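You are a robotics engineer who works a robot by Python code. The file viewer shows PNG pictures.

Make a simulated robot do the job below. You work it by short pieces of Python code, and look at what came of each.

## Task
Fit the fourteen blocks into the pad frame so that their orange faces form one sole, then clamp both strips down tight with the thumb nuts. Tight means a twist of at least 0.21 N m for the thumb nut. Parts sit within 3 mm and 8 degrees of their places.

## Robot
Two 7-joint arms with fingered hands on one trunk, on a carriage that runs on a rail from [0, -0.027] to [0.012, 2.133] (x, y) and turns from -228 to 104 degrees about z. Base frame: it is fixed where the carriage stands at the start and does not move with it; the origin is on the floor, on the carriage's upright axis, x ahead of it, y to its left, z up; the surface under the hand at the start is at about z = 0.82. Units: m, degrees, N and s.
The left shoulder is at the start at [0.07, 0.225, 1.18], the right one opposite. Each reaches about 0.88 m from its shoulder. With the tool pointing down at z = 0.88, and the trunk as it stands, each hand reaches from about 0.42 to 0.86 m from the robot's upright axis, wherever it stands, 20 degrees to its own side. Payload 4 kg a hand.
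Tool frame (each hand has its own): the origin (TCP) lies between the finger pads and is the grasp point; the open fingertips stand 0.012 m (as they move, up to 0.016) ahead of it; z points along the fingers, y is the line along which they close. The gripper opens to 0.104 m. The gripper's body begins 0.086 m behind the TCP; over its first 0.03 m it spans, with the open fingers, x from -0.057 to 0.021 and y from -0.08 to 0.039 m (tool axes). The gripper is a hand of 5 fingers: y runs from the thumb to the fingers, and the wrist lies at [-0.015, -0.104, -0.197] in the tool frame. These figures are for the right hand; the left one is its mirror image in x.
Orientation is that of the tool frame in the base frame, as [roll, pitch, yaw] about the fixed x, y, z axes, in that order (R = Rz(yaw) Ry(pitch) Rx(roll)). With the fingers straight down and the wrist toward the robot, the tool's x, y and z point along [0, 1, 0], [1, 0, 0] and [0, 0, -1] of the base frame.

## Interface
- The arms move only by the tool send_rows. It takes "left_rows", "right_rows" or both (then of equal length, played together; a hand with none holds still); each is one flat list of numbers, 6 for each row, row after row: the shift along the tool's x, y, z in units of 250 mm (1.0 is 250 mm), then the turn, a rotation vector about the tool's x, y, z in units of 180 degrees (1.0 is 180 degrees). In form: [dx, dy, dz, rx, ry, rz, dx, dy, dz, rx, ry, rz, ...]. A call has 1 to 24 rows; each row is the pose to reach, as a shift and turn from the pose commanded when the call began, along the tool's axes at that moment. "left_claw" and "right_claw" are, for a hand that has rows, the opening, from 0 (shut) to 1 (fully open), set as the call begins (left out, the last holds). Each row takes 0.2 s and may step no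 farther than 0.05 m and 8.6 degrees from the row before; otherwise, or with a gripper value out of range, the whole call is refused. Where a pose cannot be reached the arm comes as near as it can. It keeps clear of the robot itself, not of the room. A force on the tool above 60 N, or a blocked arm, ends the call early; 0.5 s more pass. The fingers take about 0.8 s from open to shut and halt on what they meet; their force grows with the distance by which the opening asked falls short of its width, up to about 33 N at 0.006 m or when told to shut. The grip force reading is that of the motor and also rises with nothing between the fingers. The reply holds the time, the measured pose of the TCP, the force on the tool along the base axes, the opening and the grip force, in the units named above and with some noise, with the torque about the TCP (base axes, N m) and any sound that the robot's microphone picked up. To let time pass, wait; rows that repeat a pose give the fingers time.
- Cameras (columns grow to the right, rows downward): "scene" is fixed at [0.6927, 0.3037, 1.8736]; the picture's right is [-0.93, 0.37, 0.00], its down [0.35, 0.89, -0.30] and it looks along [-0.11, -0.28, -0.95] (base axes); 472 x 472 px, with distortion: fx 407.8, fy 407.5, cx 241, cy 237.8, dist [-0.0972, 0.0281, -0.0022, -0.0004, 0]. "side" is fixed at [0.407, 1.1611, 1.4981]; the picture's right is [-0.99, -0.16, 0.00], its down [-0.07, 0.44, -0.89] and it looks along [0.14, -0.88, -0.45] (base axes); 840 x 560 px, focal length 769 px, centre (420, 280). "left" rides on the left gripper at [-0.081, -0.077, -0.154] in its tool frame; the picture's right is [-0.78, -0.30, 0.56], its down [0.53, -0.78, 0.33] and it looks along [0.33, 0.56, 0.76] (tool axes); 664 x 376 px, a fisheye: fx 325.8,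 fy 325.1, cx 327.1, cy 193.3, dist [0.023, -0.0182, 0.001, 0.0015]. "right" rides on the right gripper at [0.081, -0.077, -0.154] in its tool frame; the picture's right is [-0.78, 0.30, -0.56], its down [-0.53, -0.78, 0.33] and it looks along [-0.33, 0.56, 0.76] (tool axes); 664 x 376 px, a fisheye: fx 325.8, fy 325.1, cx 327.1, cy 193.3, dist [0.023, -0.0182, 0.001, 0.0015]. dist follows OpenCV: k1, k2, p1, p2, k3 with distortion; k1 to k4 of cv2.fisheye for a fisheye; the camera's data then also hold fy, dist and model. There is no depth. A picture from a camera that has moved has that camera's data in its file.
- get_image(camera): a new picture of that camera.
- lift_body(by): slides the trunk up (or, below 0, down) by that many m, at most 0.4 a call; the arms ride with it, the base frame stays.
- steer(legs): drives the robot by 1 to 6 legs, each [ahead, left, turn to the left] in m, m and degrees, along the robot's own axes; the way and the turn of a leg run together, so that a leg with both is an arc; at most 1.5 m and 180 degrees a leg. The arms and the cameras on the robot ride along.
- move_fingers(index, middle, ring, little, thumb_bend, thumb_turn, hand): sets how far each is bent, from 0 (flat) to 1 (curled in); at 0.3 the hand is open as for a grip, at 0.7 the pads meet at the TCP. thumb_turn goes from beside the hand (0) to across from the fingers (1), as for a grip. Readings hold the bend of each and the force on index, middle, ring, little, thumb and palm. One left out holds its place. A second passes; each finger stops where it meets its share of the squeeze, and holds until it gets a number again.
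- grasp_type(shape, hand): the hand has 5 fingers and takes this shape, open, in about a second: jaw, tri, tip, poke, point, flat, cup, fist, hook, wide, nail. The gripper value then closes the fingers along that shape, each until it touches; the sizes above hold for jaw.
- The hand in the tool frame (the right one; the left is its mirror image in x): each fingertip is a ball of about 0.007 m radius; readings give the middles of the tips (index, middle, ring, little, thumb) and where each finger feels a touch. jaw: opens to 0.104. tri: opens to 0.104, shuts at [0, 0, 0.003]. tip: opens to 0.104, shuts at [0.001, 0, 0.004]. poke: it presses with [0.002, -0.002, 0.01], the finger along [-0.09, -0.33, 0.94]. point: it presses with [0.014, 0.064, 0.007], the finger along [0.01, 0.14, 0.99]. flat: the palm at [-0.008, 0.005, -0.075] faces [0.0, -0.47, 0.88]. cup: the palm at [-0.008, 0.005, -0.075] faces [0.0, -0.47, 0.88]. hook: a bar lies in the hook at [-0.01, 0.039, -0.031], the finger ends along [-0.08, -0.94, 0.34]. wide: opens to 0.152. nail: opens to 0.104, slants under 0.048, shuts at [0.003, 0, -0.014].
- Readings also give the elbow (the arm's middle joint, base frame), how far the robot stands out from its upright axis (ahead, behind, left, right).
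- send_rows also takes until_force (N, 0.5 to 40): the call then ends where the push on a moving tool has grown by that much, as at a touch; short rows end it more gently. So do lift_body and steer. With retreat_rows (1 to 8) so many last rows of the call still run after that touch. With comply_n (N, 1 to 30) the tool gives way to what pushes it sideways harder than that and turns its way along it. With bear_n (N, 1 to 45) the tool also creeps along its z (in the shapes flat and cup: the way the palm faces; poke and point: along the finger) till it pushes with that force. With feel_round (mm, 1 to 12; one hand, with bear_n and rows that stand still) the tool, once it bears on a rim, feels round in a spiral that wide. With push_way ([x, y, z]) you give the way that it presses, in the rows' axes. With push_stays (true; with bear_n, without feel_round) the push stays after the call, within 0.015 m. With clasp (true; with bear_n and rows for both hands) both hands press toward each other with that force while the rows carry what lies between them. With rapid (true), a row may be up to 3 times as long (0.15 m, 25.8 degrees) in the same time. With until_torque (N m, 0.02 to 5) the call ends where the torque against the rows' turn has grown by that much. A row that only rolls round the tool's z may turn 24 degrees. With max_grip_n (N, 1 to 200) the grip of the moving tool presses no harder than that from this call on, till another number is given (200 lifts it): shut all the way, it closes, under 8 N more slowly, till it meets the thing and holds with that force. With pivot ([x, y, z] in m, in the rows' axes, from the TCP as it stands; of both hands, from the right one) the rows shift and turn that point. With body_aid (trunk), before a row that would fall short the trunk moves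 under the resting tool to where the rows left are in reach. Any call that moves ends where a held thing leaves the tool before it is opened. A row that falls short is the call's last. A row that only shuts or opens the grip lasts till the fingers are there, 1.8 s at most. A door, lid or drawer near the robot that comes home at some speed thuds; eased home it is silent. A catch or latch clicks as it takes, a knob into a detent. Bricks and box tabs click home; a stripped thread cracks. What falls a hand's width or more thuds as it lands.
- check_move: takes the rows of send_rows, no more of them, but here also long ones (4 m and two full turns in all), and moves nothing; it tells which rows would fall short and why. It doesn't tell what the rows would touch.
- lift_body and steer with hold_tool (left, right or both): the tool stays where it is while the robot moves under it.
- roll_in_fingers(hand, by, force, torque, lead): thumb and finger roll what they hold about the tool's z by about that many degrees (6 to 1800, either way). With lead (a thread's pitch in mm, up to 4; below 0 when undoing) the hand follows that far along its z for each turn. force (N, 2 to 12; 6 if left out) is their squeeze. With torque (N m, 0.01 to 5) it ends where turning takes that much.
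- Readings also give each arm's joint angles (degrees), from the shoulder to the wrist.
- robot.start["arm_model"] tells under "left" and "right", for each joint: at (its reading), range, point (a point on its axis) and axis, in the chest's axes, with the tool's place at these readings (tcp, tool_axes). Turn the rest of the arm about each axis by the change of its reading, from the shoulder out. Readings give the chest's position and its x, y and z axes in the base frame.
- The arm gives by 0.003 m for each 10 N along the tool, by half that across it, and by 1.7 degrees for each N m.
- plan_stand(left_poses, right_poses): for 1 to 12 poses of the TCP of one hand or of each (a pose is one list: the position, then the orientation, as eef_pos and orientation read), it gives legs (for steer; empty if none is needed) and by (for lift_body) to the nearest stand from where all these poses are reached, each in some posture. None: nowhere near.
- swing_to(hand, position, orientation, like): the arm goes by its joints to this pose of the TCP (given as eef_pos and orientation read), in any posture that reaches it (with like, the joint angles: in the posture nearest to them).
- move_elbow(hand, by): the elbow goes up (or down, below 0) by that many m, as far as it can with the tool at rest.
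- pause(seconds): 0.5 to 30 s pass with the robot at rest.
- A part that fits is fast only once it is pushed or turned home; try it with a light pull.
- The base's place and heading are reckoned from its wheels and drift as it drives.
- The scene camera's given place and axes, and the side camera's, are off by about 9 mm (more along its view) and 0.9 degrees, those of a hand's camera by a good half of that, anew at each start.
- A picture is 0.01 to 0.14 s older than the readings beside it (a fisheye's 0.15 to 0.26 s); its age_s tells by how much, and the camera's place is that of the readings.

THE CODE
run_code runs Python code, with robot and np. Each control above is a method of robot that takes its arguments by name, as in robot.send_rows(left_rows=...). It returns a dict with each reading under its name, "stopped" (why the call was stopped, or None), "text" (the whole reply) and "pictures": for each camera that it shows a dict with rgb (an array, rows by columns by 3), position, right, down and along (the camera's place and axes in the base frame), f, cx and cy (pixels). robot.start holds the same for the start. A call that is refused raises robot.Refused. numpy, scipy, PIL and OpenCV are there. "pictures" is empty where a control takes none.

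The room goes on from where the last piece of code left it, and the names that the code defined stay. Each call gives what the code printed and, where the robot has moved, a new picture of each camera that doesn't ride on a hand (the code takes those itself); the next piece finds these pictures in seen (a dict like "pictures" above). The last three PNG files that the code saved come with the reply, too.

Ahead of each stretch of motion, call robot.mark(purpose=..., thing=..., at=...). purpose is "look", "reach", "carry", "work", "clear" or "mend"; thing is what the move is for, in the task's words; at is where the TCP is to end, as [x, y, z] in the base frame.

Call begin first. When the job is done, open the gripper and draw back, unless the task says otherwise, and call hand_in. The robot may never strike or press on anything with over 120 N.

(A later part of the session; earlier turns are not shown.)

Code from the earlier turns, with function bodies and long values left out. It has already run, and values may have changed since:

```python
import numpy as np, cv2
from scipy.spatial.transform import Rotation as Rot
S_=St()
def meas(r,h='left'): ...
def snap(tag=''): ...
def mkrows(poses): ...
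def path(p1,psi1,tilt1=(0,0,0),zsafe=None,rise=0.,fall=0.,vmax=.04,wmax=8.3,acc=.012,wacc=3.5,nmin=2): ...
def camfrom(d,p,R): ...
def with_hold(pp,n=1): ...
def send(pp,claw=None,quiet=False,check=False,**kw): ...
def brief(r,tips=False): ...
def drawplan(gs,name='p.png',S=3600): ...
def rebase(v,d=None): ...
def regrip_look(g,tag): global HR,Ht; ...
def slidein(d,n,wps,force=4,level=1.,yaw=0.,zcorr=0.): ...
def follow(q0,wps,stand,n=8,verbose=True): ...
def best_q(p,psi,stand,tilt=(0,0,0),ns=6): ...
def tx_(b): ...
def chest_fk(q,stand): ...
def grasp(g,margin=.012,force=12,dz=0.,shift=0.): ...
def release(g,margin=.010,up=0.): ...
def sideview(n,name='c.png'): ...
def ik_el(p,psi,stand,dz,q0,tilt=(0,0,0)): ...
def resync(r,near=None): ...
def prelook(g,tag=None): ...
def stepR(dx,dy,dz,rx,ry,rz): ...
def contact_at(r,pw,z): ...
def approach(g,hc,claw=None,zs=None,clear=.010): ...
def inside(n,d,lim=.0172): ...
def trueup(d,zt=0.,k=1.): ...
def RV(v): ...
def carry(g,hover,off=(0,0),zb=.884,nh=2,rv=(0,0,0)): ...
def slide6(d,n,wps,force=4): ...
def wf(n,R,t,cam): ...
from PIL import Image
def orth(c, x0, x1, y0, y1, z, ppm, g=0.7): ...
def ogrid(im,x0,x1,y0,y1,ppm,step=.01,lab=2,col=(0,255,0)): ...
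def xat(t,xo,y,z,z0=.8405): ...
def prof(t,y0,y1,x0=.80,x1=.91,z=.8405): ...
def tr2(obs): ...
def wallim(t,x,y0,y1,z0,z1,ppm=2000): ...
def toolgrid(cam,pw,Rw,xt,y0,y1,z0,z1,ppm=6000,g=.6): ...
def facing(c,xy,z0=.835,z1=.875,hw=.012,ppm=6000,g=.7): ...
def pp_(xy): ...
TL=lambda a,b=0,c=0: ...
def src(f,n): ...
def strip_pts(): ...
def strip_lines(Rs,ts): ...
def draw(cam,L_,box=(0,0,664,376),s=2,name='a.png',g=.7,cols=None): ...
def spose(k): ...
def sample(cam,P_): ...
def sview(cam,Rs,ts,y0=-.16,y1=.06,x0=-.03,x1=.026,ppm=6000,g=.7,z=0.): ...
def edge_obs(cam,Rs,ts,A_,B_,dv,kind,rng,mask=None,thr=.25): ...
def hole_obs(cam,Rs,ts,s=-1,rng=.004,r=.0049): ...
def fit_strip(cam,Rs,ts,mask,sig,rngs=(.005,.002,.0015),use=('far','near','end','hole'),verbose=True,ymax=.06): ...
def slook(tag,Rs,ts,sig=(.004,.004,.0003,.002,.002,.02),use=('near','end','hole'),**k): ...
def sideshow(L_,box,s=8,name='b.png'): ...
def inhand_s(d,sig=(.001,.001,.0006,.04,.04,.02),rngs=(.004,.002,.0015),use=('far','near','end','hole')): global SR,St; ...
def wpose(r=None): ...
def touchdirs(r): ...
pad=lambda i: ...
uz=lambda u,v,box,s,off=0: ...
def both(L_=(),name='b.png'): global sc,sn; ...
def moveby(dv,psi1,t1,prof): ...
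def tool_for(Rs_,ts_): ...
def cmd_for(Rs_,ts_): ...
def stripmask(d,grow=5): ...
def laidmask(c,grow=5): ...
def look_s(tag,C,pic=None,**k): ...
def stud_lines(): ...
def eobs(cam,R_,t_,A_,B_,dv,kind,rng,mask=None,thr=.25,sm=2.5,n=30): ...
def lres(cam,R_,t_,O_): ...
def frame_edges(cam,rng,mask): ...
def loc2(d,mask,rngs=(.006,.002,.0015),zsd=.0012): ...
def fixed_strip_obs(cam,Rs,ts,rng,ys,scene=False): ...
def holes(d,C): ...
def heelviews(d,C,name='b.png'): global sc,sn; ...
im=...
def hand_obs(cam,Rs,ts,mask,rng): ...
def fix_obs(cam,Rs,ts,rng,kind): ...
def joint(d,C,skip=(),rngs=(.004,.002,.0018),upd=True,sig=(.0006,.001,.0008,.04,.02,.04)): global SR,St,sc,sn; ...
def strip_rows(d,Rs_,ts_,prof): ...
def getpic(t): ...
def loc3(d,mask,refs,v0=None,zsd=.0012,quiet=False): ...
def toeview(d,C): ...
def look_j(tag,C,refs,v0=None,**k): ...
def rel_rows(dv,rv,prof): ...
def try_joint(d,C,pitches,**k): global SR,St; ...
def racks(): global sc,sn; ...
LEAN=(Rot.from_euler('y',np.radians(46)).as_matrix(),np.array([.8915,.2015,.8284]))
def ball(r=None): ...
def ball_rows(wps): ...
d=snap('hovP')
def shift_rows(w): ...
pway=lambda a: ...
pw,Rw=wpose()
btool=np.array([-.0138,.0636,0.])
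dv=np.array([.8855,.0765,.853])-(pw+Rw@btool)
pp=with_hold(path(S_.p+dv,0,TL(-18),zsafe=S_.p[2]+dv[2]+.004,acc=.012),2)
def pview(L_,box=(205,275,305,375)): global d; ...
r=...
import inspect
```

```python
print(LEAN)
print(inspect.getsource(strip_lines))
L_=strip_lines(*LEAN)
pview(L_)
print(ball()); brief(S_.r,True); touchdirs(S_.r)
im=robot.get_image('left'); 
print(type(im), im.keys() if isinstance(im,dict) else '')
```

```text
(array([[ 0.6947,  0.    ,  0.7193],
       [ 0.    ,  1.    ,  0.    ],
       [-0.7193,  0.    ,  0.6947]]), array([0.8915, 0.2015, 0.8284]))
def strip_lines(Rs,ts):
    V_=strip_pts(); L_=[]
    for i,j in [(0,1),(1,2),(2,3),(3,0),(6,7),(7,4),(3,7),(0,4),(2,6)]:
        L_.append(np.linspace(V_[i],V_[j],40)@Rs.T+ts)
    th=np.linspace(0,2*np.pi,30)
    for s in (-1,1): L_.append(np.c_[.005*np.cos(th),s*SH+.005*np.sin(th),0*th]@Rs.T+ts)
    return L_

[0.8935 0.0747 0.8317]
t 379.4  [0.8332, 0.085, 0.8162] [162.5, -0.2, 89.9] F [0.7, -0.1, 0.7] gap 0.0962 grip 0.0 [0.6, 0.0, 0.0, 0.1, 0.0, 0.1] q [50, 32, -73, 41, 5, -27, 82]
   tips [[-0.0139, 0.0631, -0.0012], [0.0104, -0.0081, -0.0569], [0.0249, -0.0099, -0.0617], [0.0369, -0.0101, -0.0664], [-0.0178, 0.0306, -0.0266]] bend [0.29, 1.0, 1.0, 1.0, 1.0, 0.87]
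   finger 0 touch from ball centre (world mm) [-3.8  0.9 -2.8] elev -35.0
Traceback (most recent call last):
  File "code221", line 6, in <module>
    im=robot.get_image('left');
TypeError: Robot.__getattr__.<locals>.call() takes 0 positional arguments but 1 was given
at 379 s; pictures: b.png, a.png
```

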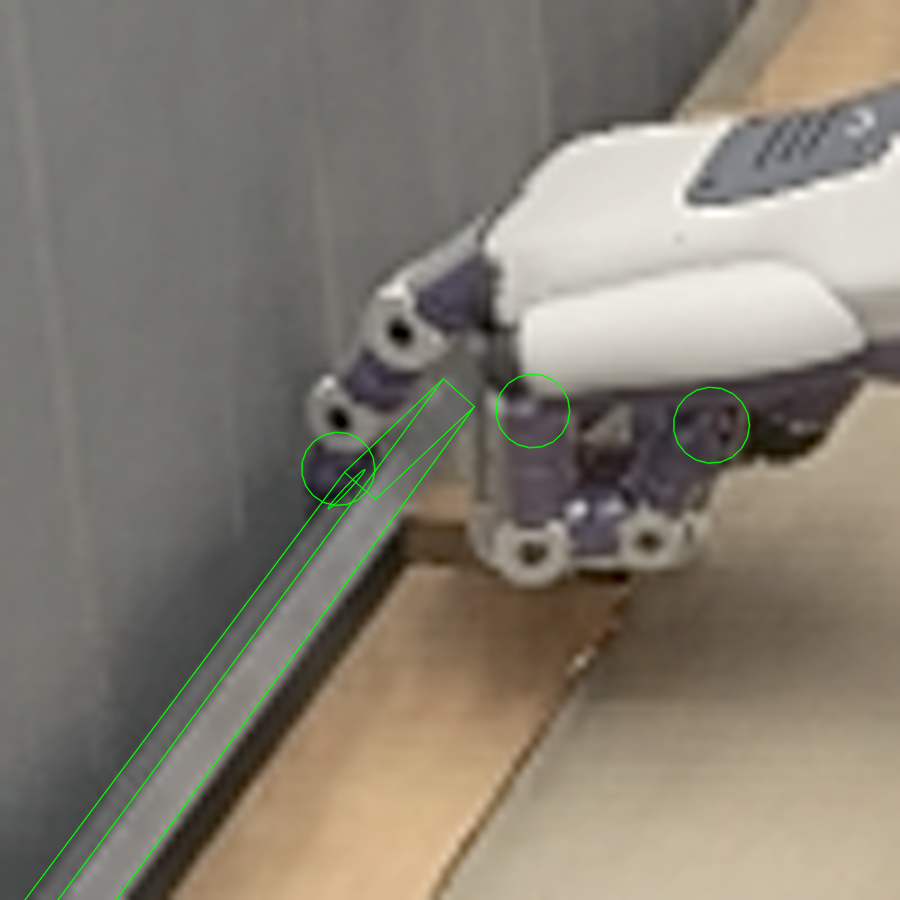

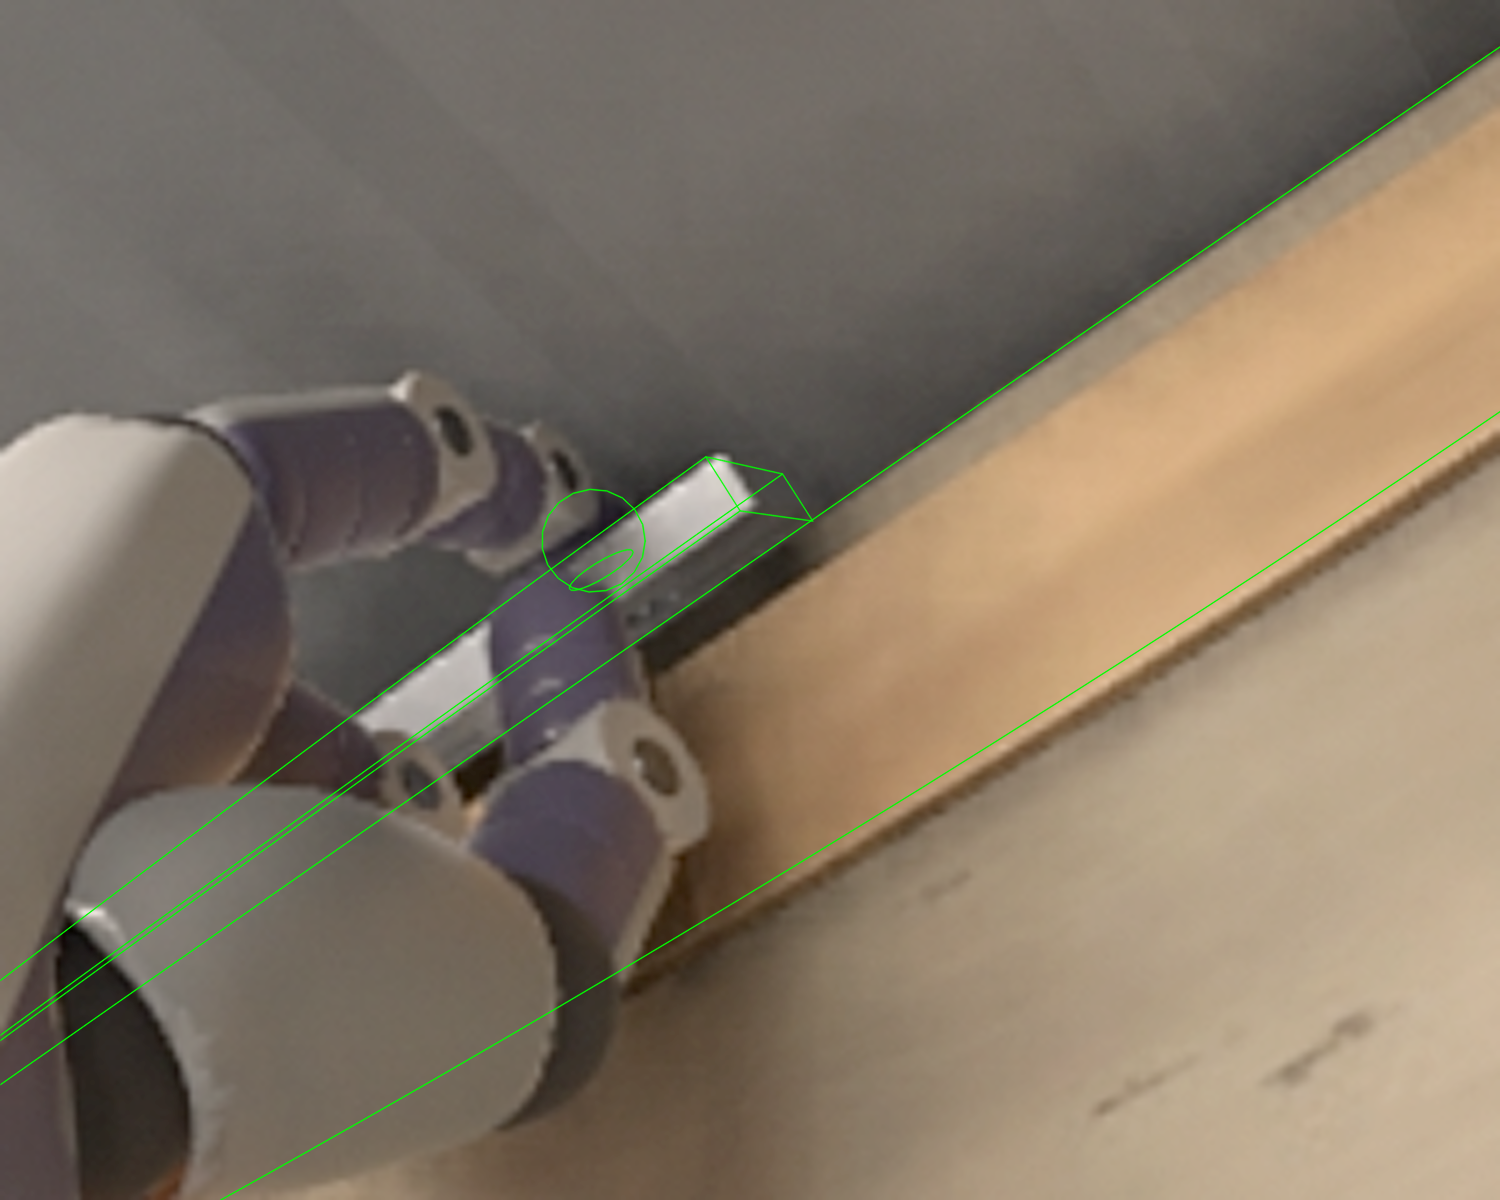

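```python
robot.mark(purpose='mend',thing='second strip',at=[0.826,0.085,0.823])
u=np.array([-.695,0,.719])
w=[(0,0,0)]*3+[tuple(u*s) for s in (1.5,3.5,6,8.5,10,10,10)]
r=send(shift_rows(w),bear_n=3,push_way=pway(46),push_stays=True)
print(r['text'][-500:])
brief(r,True); touchdirs(r); print(ball())
pview(L_)
```

```text
t 381.9  [0.8252, 0.0863, 0.8223] [162.5, -0.1, 90.0] F [5.0, -0.2, 1.4] gap 0.0001 grip 0.3 [5.1, 0.0, 0.0, 0.1, 0.0, 0.0] q [50, 34, -72, 47, 4, -30, 83]
584, -0.0003], [-0.043, 0.0568, -0.0192], [0.0003, -0.0588, 0.0022]]
right_joint angles: [72.3, 62.3, -43.2, 112.3, -112.3, 94.3, -140.8]
right_elbow: [0.033, -0.595, 1.2751]
left joints allow a turn about the tool's z of: [50.0, -50.0]
trunk travel left (down, up): [-0.811, 0.129]
robot x, y, heading: [-0.0012, -0.0237, -21.2]
stands out: [0.802, 0.961, 2.268, 0.599]
chest position: [0.0015, -0.0236, 1.3149]
chest axes: [[0.9331, -0.3596, -0.0004], [0.3596, 0.9331, -0.0001], [0.0004, 0.0, 1.0]]
t 381.9  [0.8252, 0.0863, 0.8223] [162.5, -0.1, 90.0] F [5.0, -0.2, 1.4] gap 0.0001 grip 0.3 [5.1, 0.0, 0.0, 0.1, 0.0, 0.0] q [50, 34, -72, 47, 4, -30, 83]
   tips [[-0.014, 0.0635, -0.0004], [0.0104, -0.0081, -0.0569], [0.0249, -0.0099, -0.0617], [0.0369, -0.0101, -0.0664], [-0.0178, 0.0306, -0.0266]] bend [0.28, 1.0, 1.0, 1.0, 1.0, 0.87]
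   finger 0 touch from ball centre (world mm) [-5.   0.2 -0.2] elev -2.0
[0.8861 0.0761 0.8372]
at 382 s; pictures: scene, side, b.png, a.png
```

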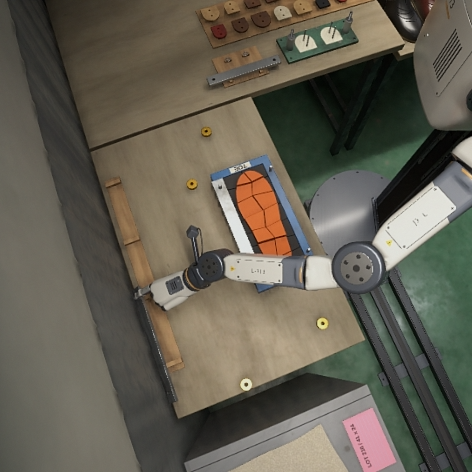

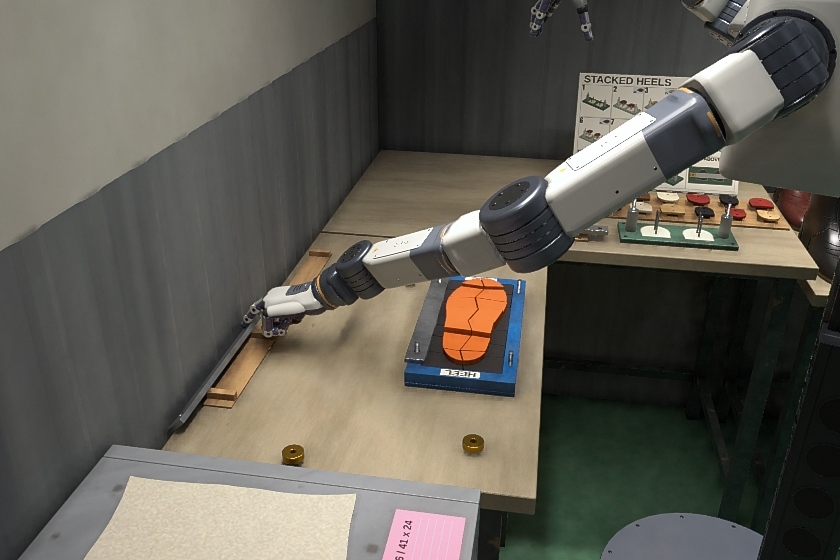

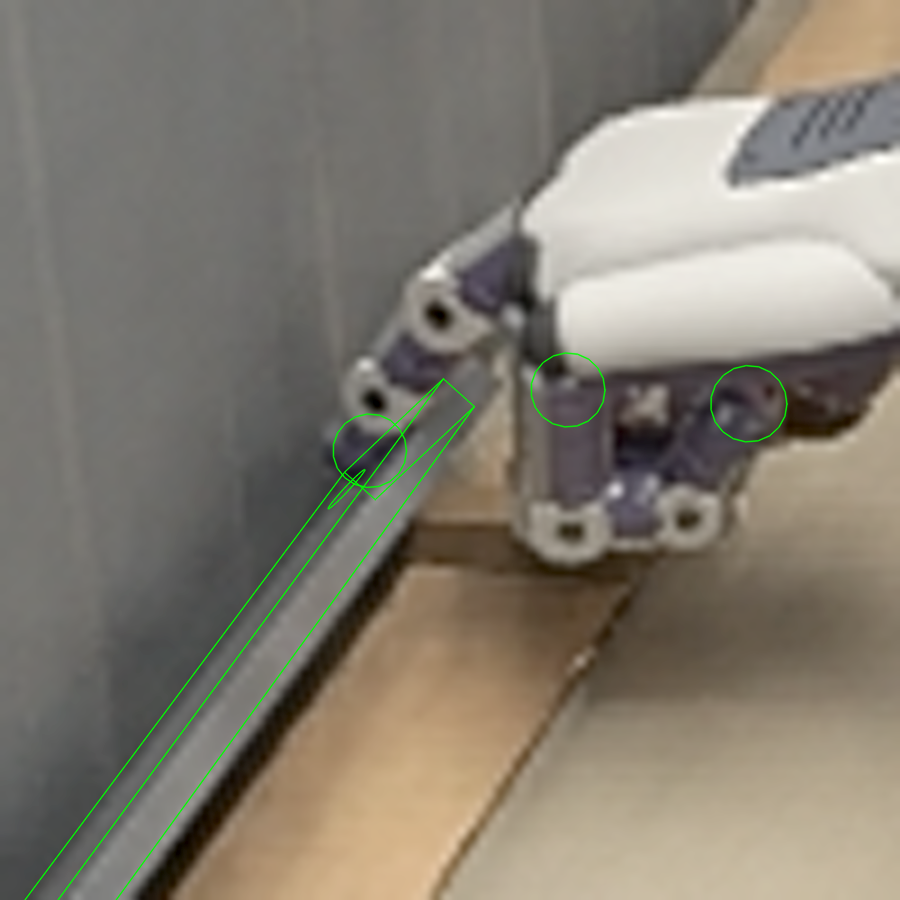

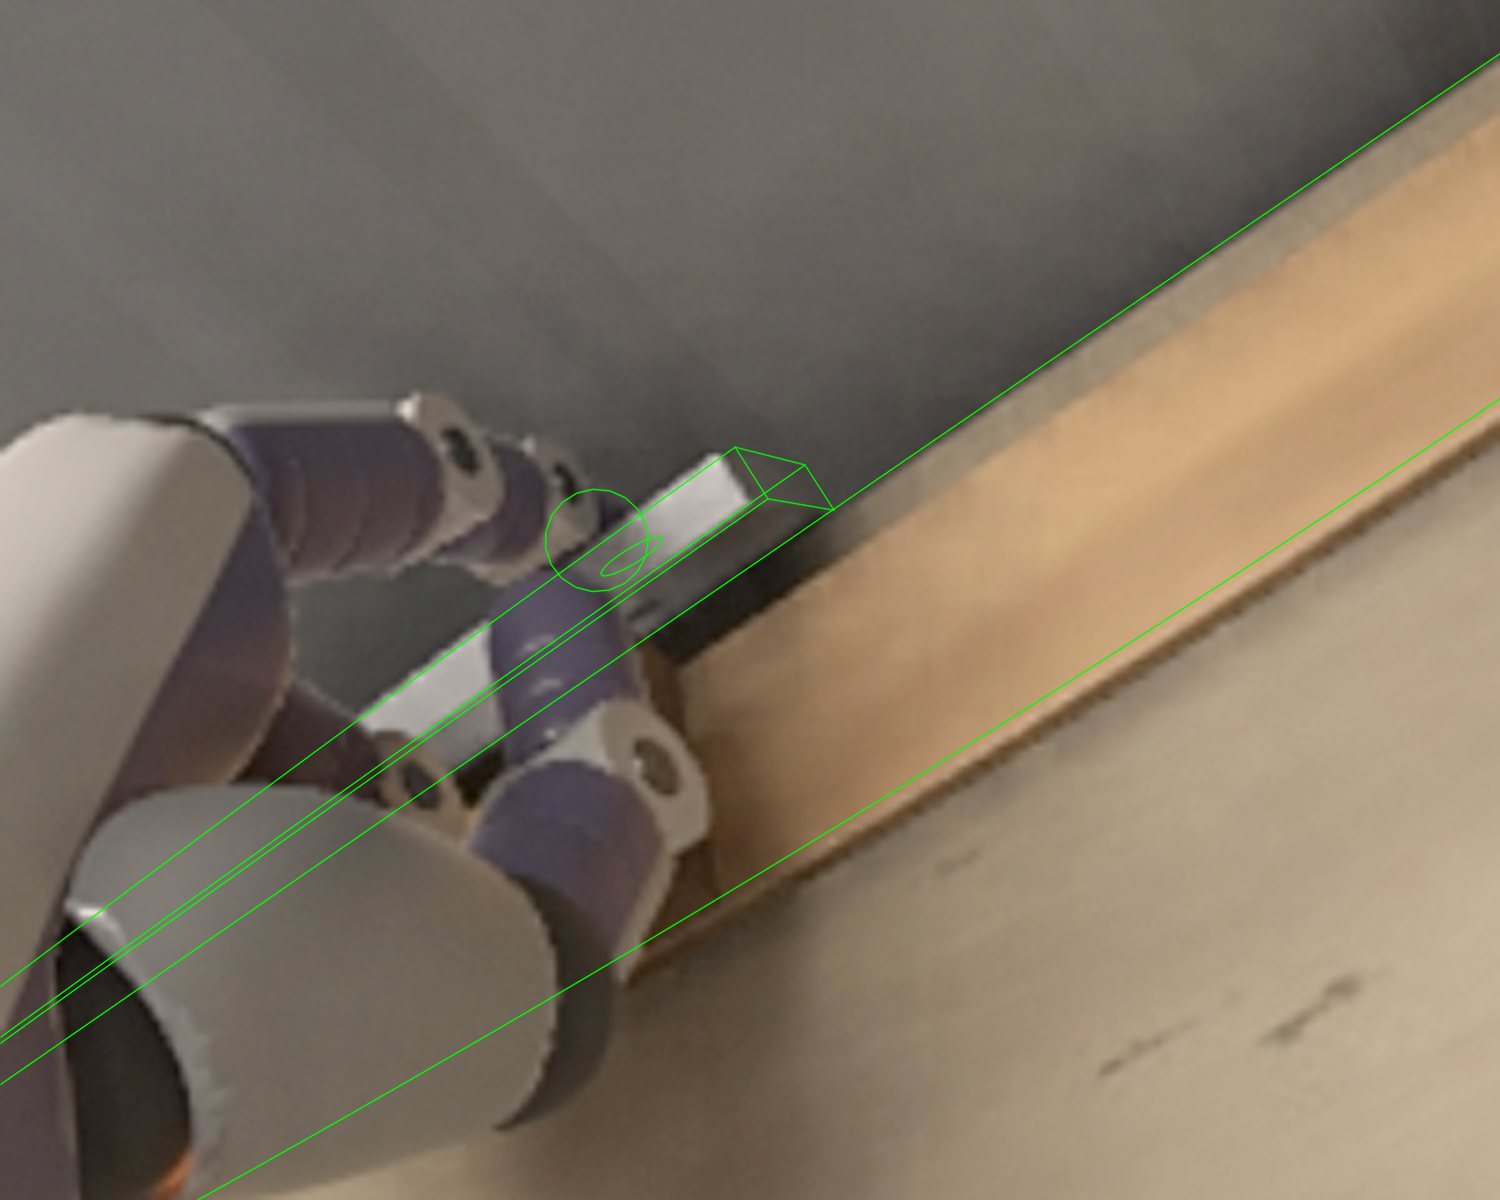

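```python
u=np.array([-.9,0,.42])
w=[tuple(u*s) for s in (1.5,3.5,5.5,7.5,9.5,11,12,12,12)]
r=send(shift_rows(w),bear_n=3,push_way=pway(25),push_stays=True)
brief(r,True); touchdirs(r); print(ball())
pview(L_)
Image.fromarray(np.asarray(robot.get_image(camera='side')['pictures']['side']['rgb'])[270:450,150:330]).resize((1080,1080),Image.LANCZOS).save('c.png')
```

```text
t 383.9  [0.8142, 0.0866, 0.8303] [162.1, -0.1, 90.0] F [1.0, 0.0, 4.2] gap 0.0962 grip 0.1 [5.4, 0.0, 0.1, 0.0, 0.1, 0.1] q [48, 37, -72, 53, 3, -33, 84]
t 383.9  [0.8142, 0.0866, 0.8303] [162.1, -0.1, 90.0] F [1.0, 0.0, 4.2] gap 0.0962 grip 0.1 [5.4, 0.0, 0.1, 0.0, 0.1, 0.1] q [48, 37, -72, 53, 3, -33, 84]
   tips [[-0.0137, 0.0584, 0.0013], [0.0104, -0.0081, -0.0569], [0.0249, -0.0099, -0.0617], [0.0369, -0.0101, -0.0664], [-0.0178, 0.0306, -0.0266]] bend [0.31, 1.0, 1.0, 1.0, 1.0, 0.87]
   finger 0 touch from ball centre (world mm) [ 2.7 -1.5 -2.7] elev -42.0
[0.8706 0.0767 0.8425]
at 384 s; pictures: scene, side, b.png, a.png, c.png
```

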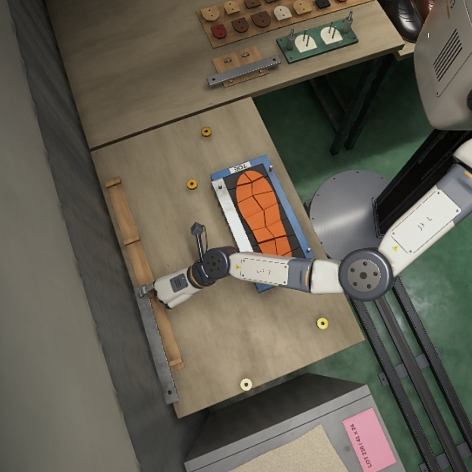

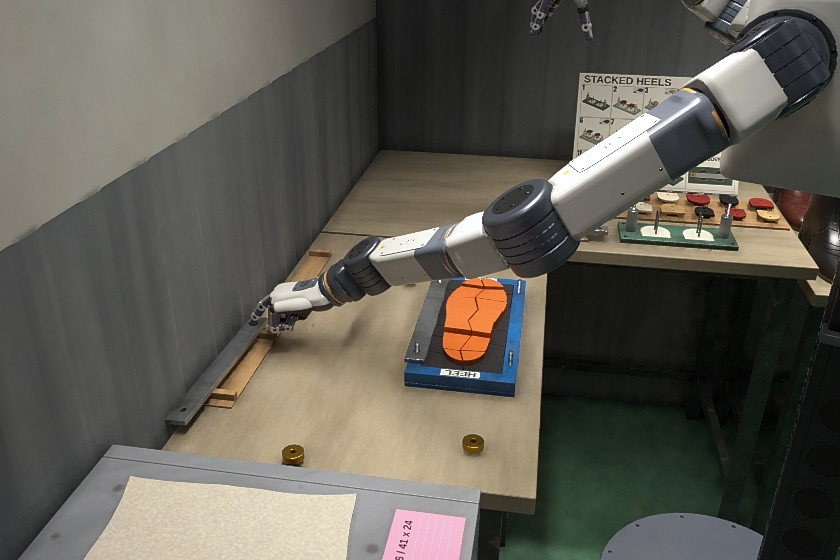

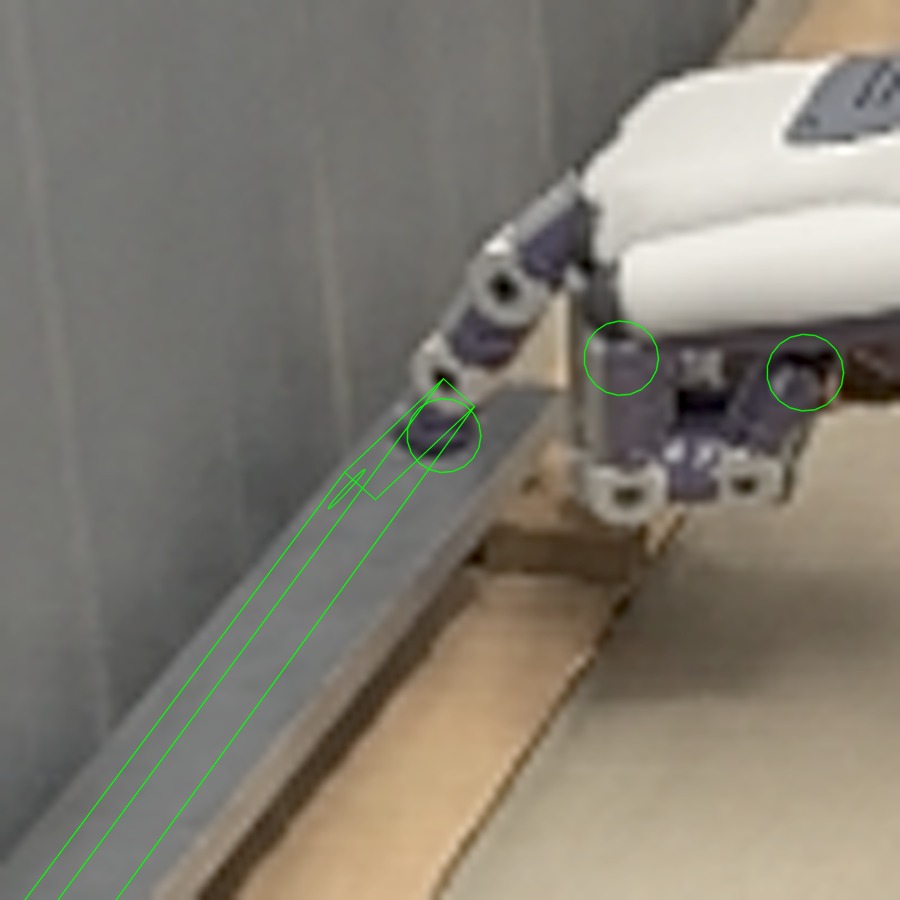

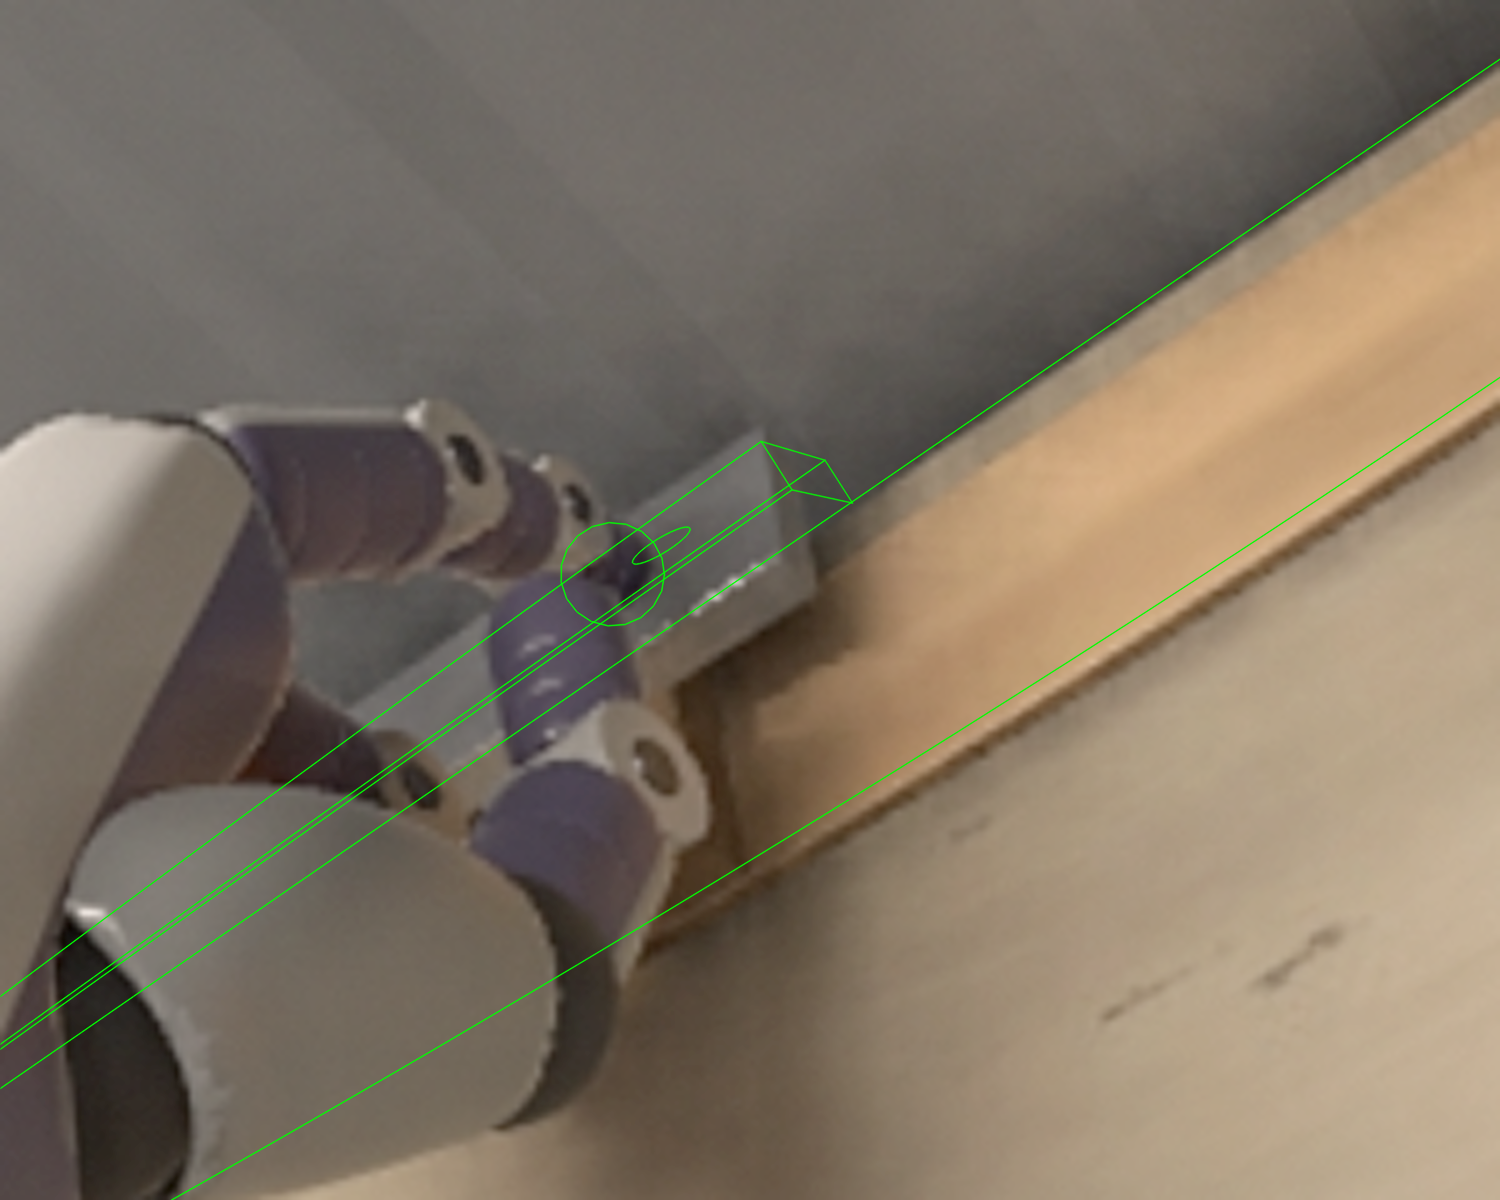

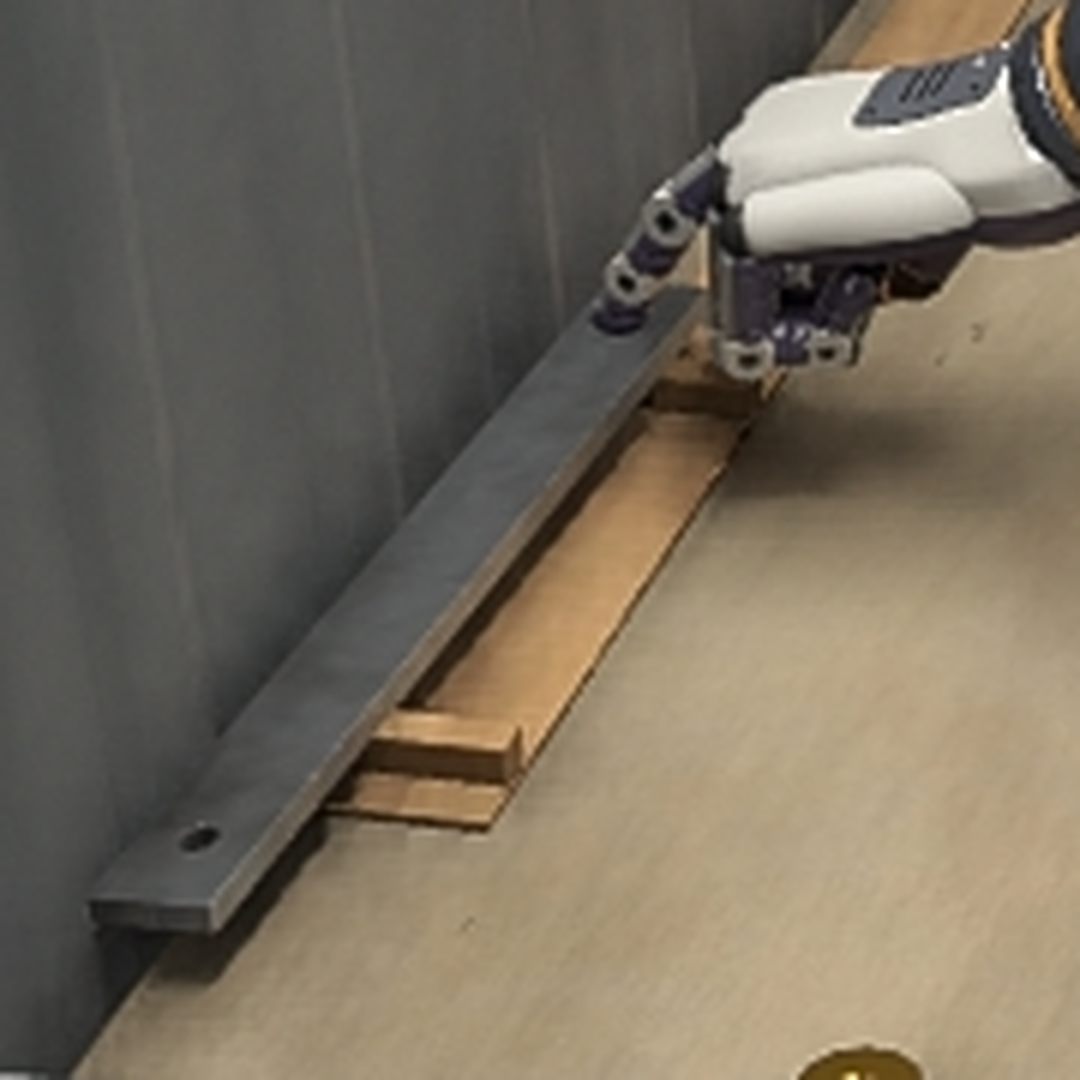

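```python
racks()
```

```text
at 384 s; pictures: b.png
```

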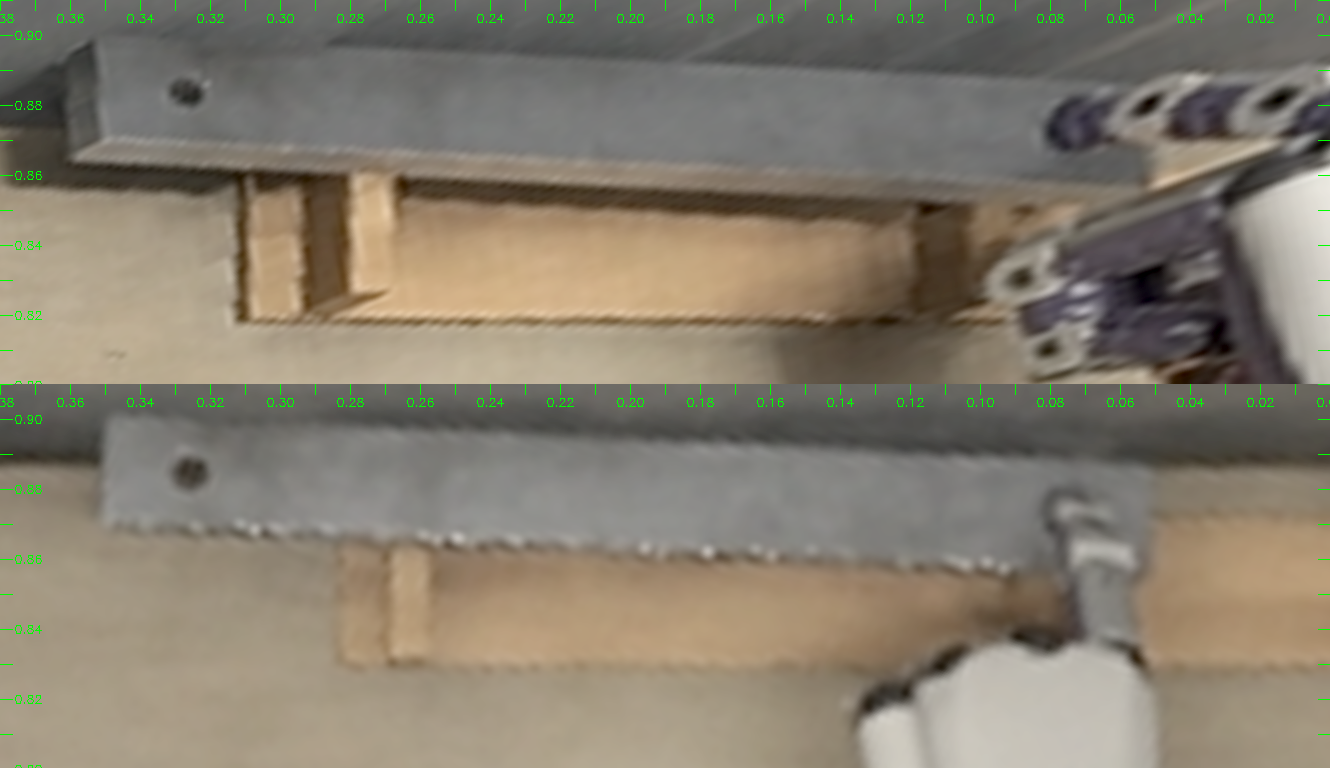

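```python
robot.mark(purpose='mend',thing='second strip',at=[0.779,0.0866,0.830])
w=[(-s,0,0) for s in (2,5,9,14,19,24,28,31.5,34,35,35,35)]
r=send(shift_rows(w),bear_n=3,push_way=pway(0),push_stays=True)
brief(r,True); touchdirs(r); print(ball())
racks()
Image.fromarray(np.asarray(robot.get_image(camera='side')['pictures']['side']['rgb'])[270:450,150:330]).resize((1080,1080),Image.LANCZOS).save('c.png')
```

```text
t 386.6  [0.7788, 0.086, 0.8287] [162.2, -0.1, 90.0] F [0.6, 0.4, 2.9] gap 0.0 grip 0.1 [4.3, 0.1, 0.0, 0.0, 0.1, 0.0] q [44, 41, -70, 64, 0, -39, 87]
t 386.6  [0.7788, 0.086, 0.8287] [162.2, -0.1, 90.0] F [0.6, 0.4, 2.9] gap 0.0 grip 0.1 [4.3, 0.1, 0.0, 0.0, 0.1, 0.0] q [44, 41, -70, 64, 0, -39, 87]
   tips [[-0.0139, 0.0629, 0.0001], [0.0104, -0.0081, -0.0569], [0.0249, -0.0099, -0.0617], [0.0369, -0.0101, -0.0664], [-0.0178, 0.0306, -0.0266]] bend [0.29, 1.0, 1.0, 1.0, 1.0, 0.87]
   finger 0 touch from ball centre (world mm) [-0.9 -0.1 -3.3] elev -74.0
[0.8392 0.0759 0.8433]
at 387 s; pictures: scene, side, b.png, c.png
```

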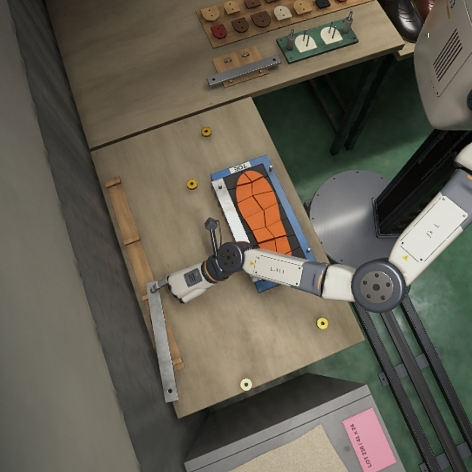

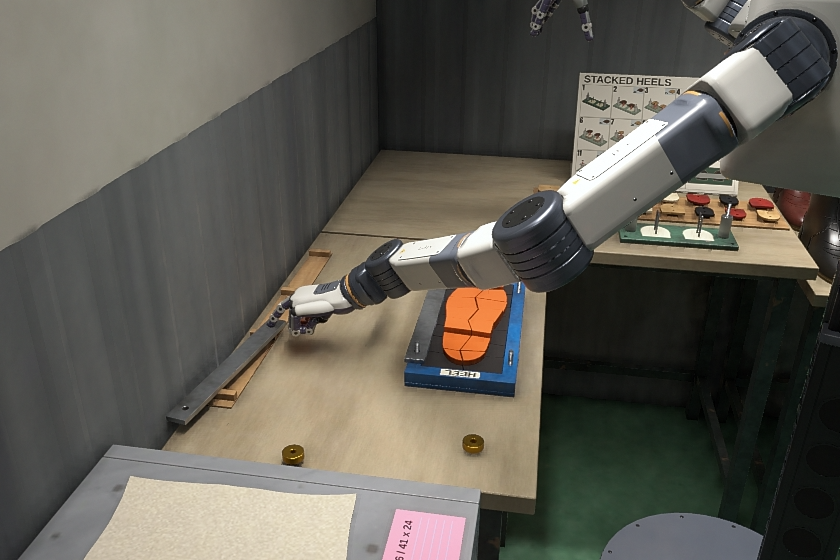

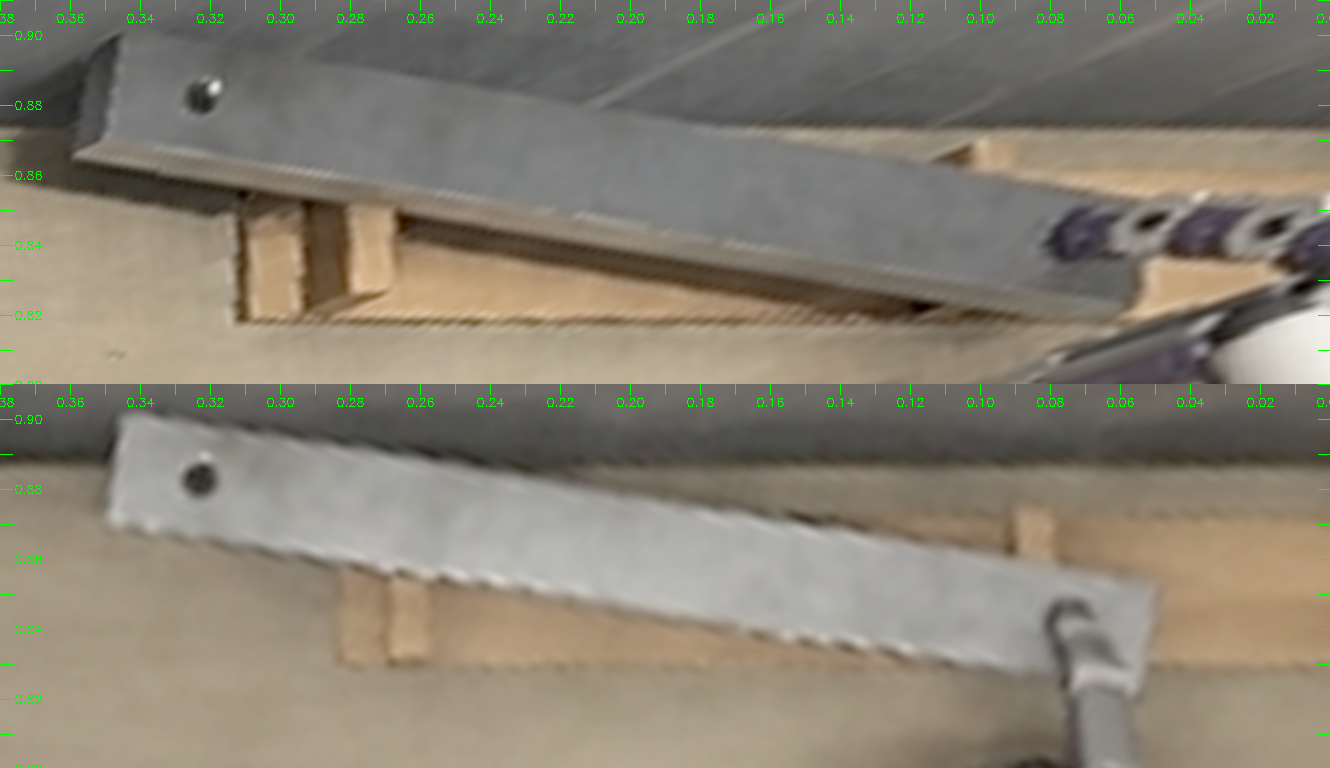

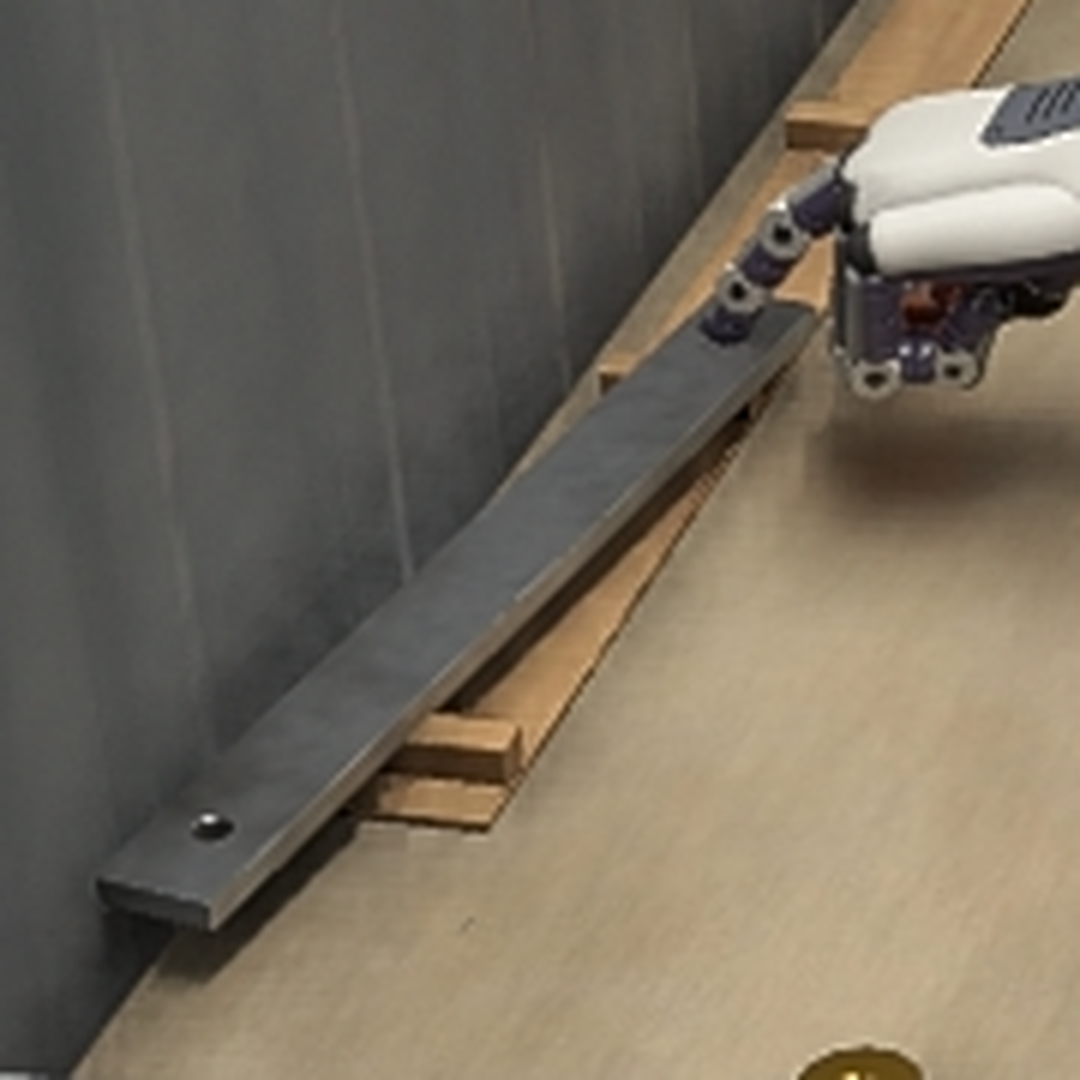

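```python
print(S_.off, S_.p, meas(S_.r)[0])
b0=ball(); tgt=np.array([.8885,.215,.8378]); D=(tgt-b0)*1000; print(D)
def ss(t): return t*t*(3-2*t)
w=[(0,0,3,-18,0),(0,0,9,-18,0),(1,3,15,-17.5,0)]
for t in np.linspace(0,1,8)[1:]:
    s=ss(t); w.append((1+(D[0]-1)*ss(min(1,t*1.1)),3+(D[1]-3)*s,15+4*np.sin(np.pi*t)-3*t,-17.5+11.5*s,0))
w+=[(D[0],D[1],9,-6,0)]*3
pp=ball_rows(w)
print(robot.check_move(left_rows=mkrows(pp[0]))['text'][:600])
```

```text
[-0.0009 -0.0015 -0.0008] [0.7797 0.0875 0.8295] [0.7788 0.086  0.8287]
[ 49.3194 139.1086  -5.4879]
every row is in reach
left fingertips at the last pose, as now bent (base frame): [[0.889, 0.211, 0.855], [0.813, 0.235, 0.905], [0.81, 0.25, 0.91], [0.809, 0.262, 0.915], [0.854, 0.207, 0.879]]
at 387 s; pictures: scene, side
```

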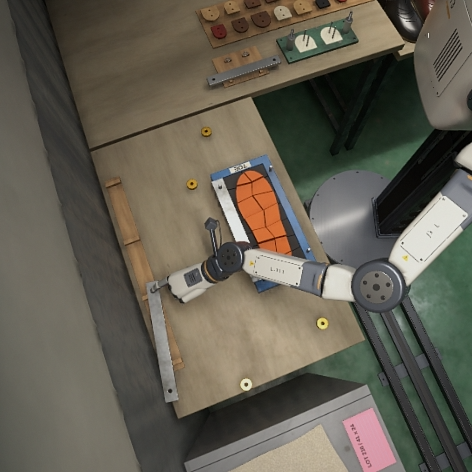

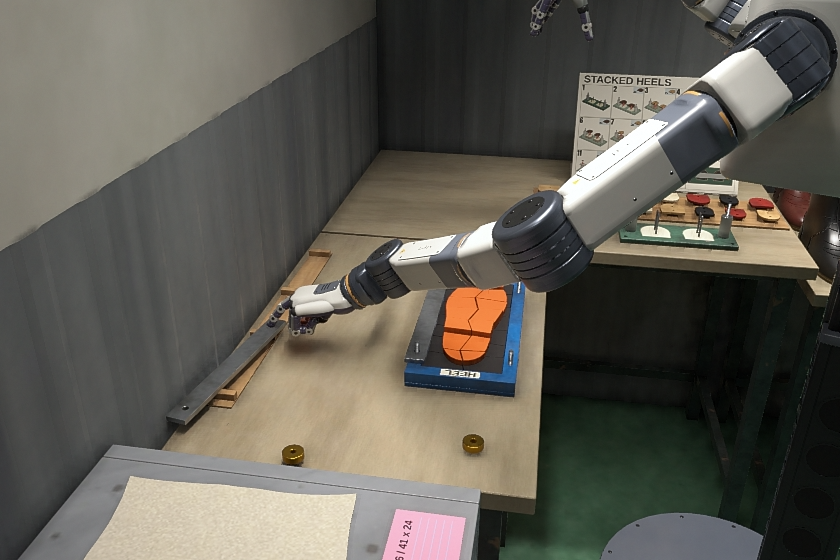

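```python
robot.mark(purpose='mend',thing='second strip',at=[0.826,0.225,0.849])
r=send(pp); brief(r,True); print(ball())
RS2=Rot.from_euler('z',-9.55,degrees=True).as_matrix(); TS2=np.array([.8618,.1993,.840])
L_=strip_lines(RS2,TS2)
pview(L_,(185,305,285,405))
```

```text
t 389.3  [0.8271, 0.224, 0.8494] [174.3, -0.3, 89.7] F [0.3, 0.0, -0.2] gap 0.0 grip 0.1 [0.0, 0.0, 0.0, 0.0, 0.0, 0.1] q [56, 46, -80, 43, 57, -24, 38]
t 389.3  [0.8271, 0.224, 0.8494] [174.3, -0.3, 89.7] F [0.3, 0.0, -0.2] gap 0.0 grip 0.1 [0.0, 0.0, 0.0, 0.0, 0.0, 0.1] q [56, 46, -80, 43, 57, -24, 38]
   tips [[-0.0139, 0.0629, 0.0001], [0.0104, -0.0081, -0.0569], [0.0249, -0.0099, -0.0617], [0.0369, -0.0101, -0.0664], [-0.0178, 0.0306, -0.0266]] bend [0.28, 1.0, 1.0, 1.0, 1.0, 0.87]
[0.8901 0.2135 0.851 ]
at 389 s; pictures: scene, side, b.png, a.png
```

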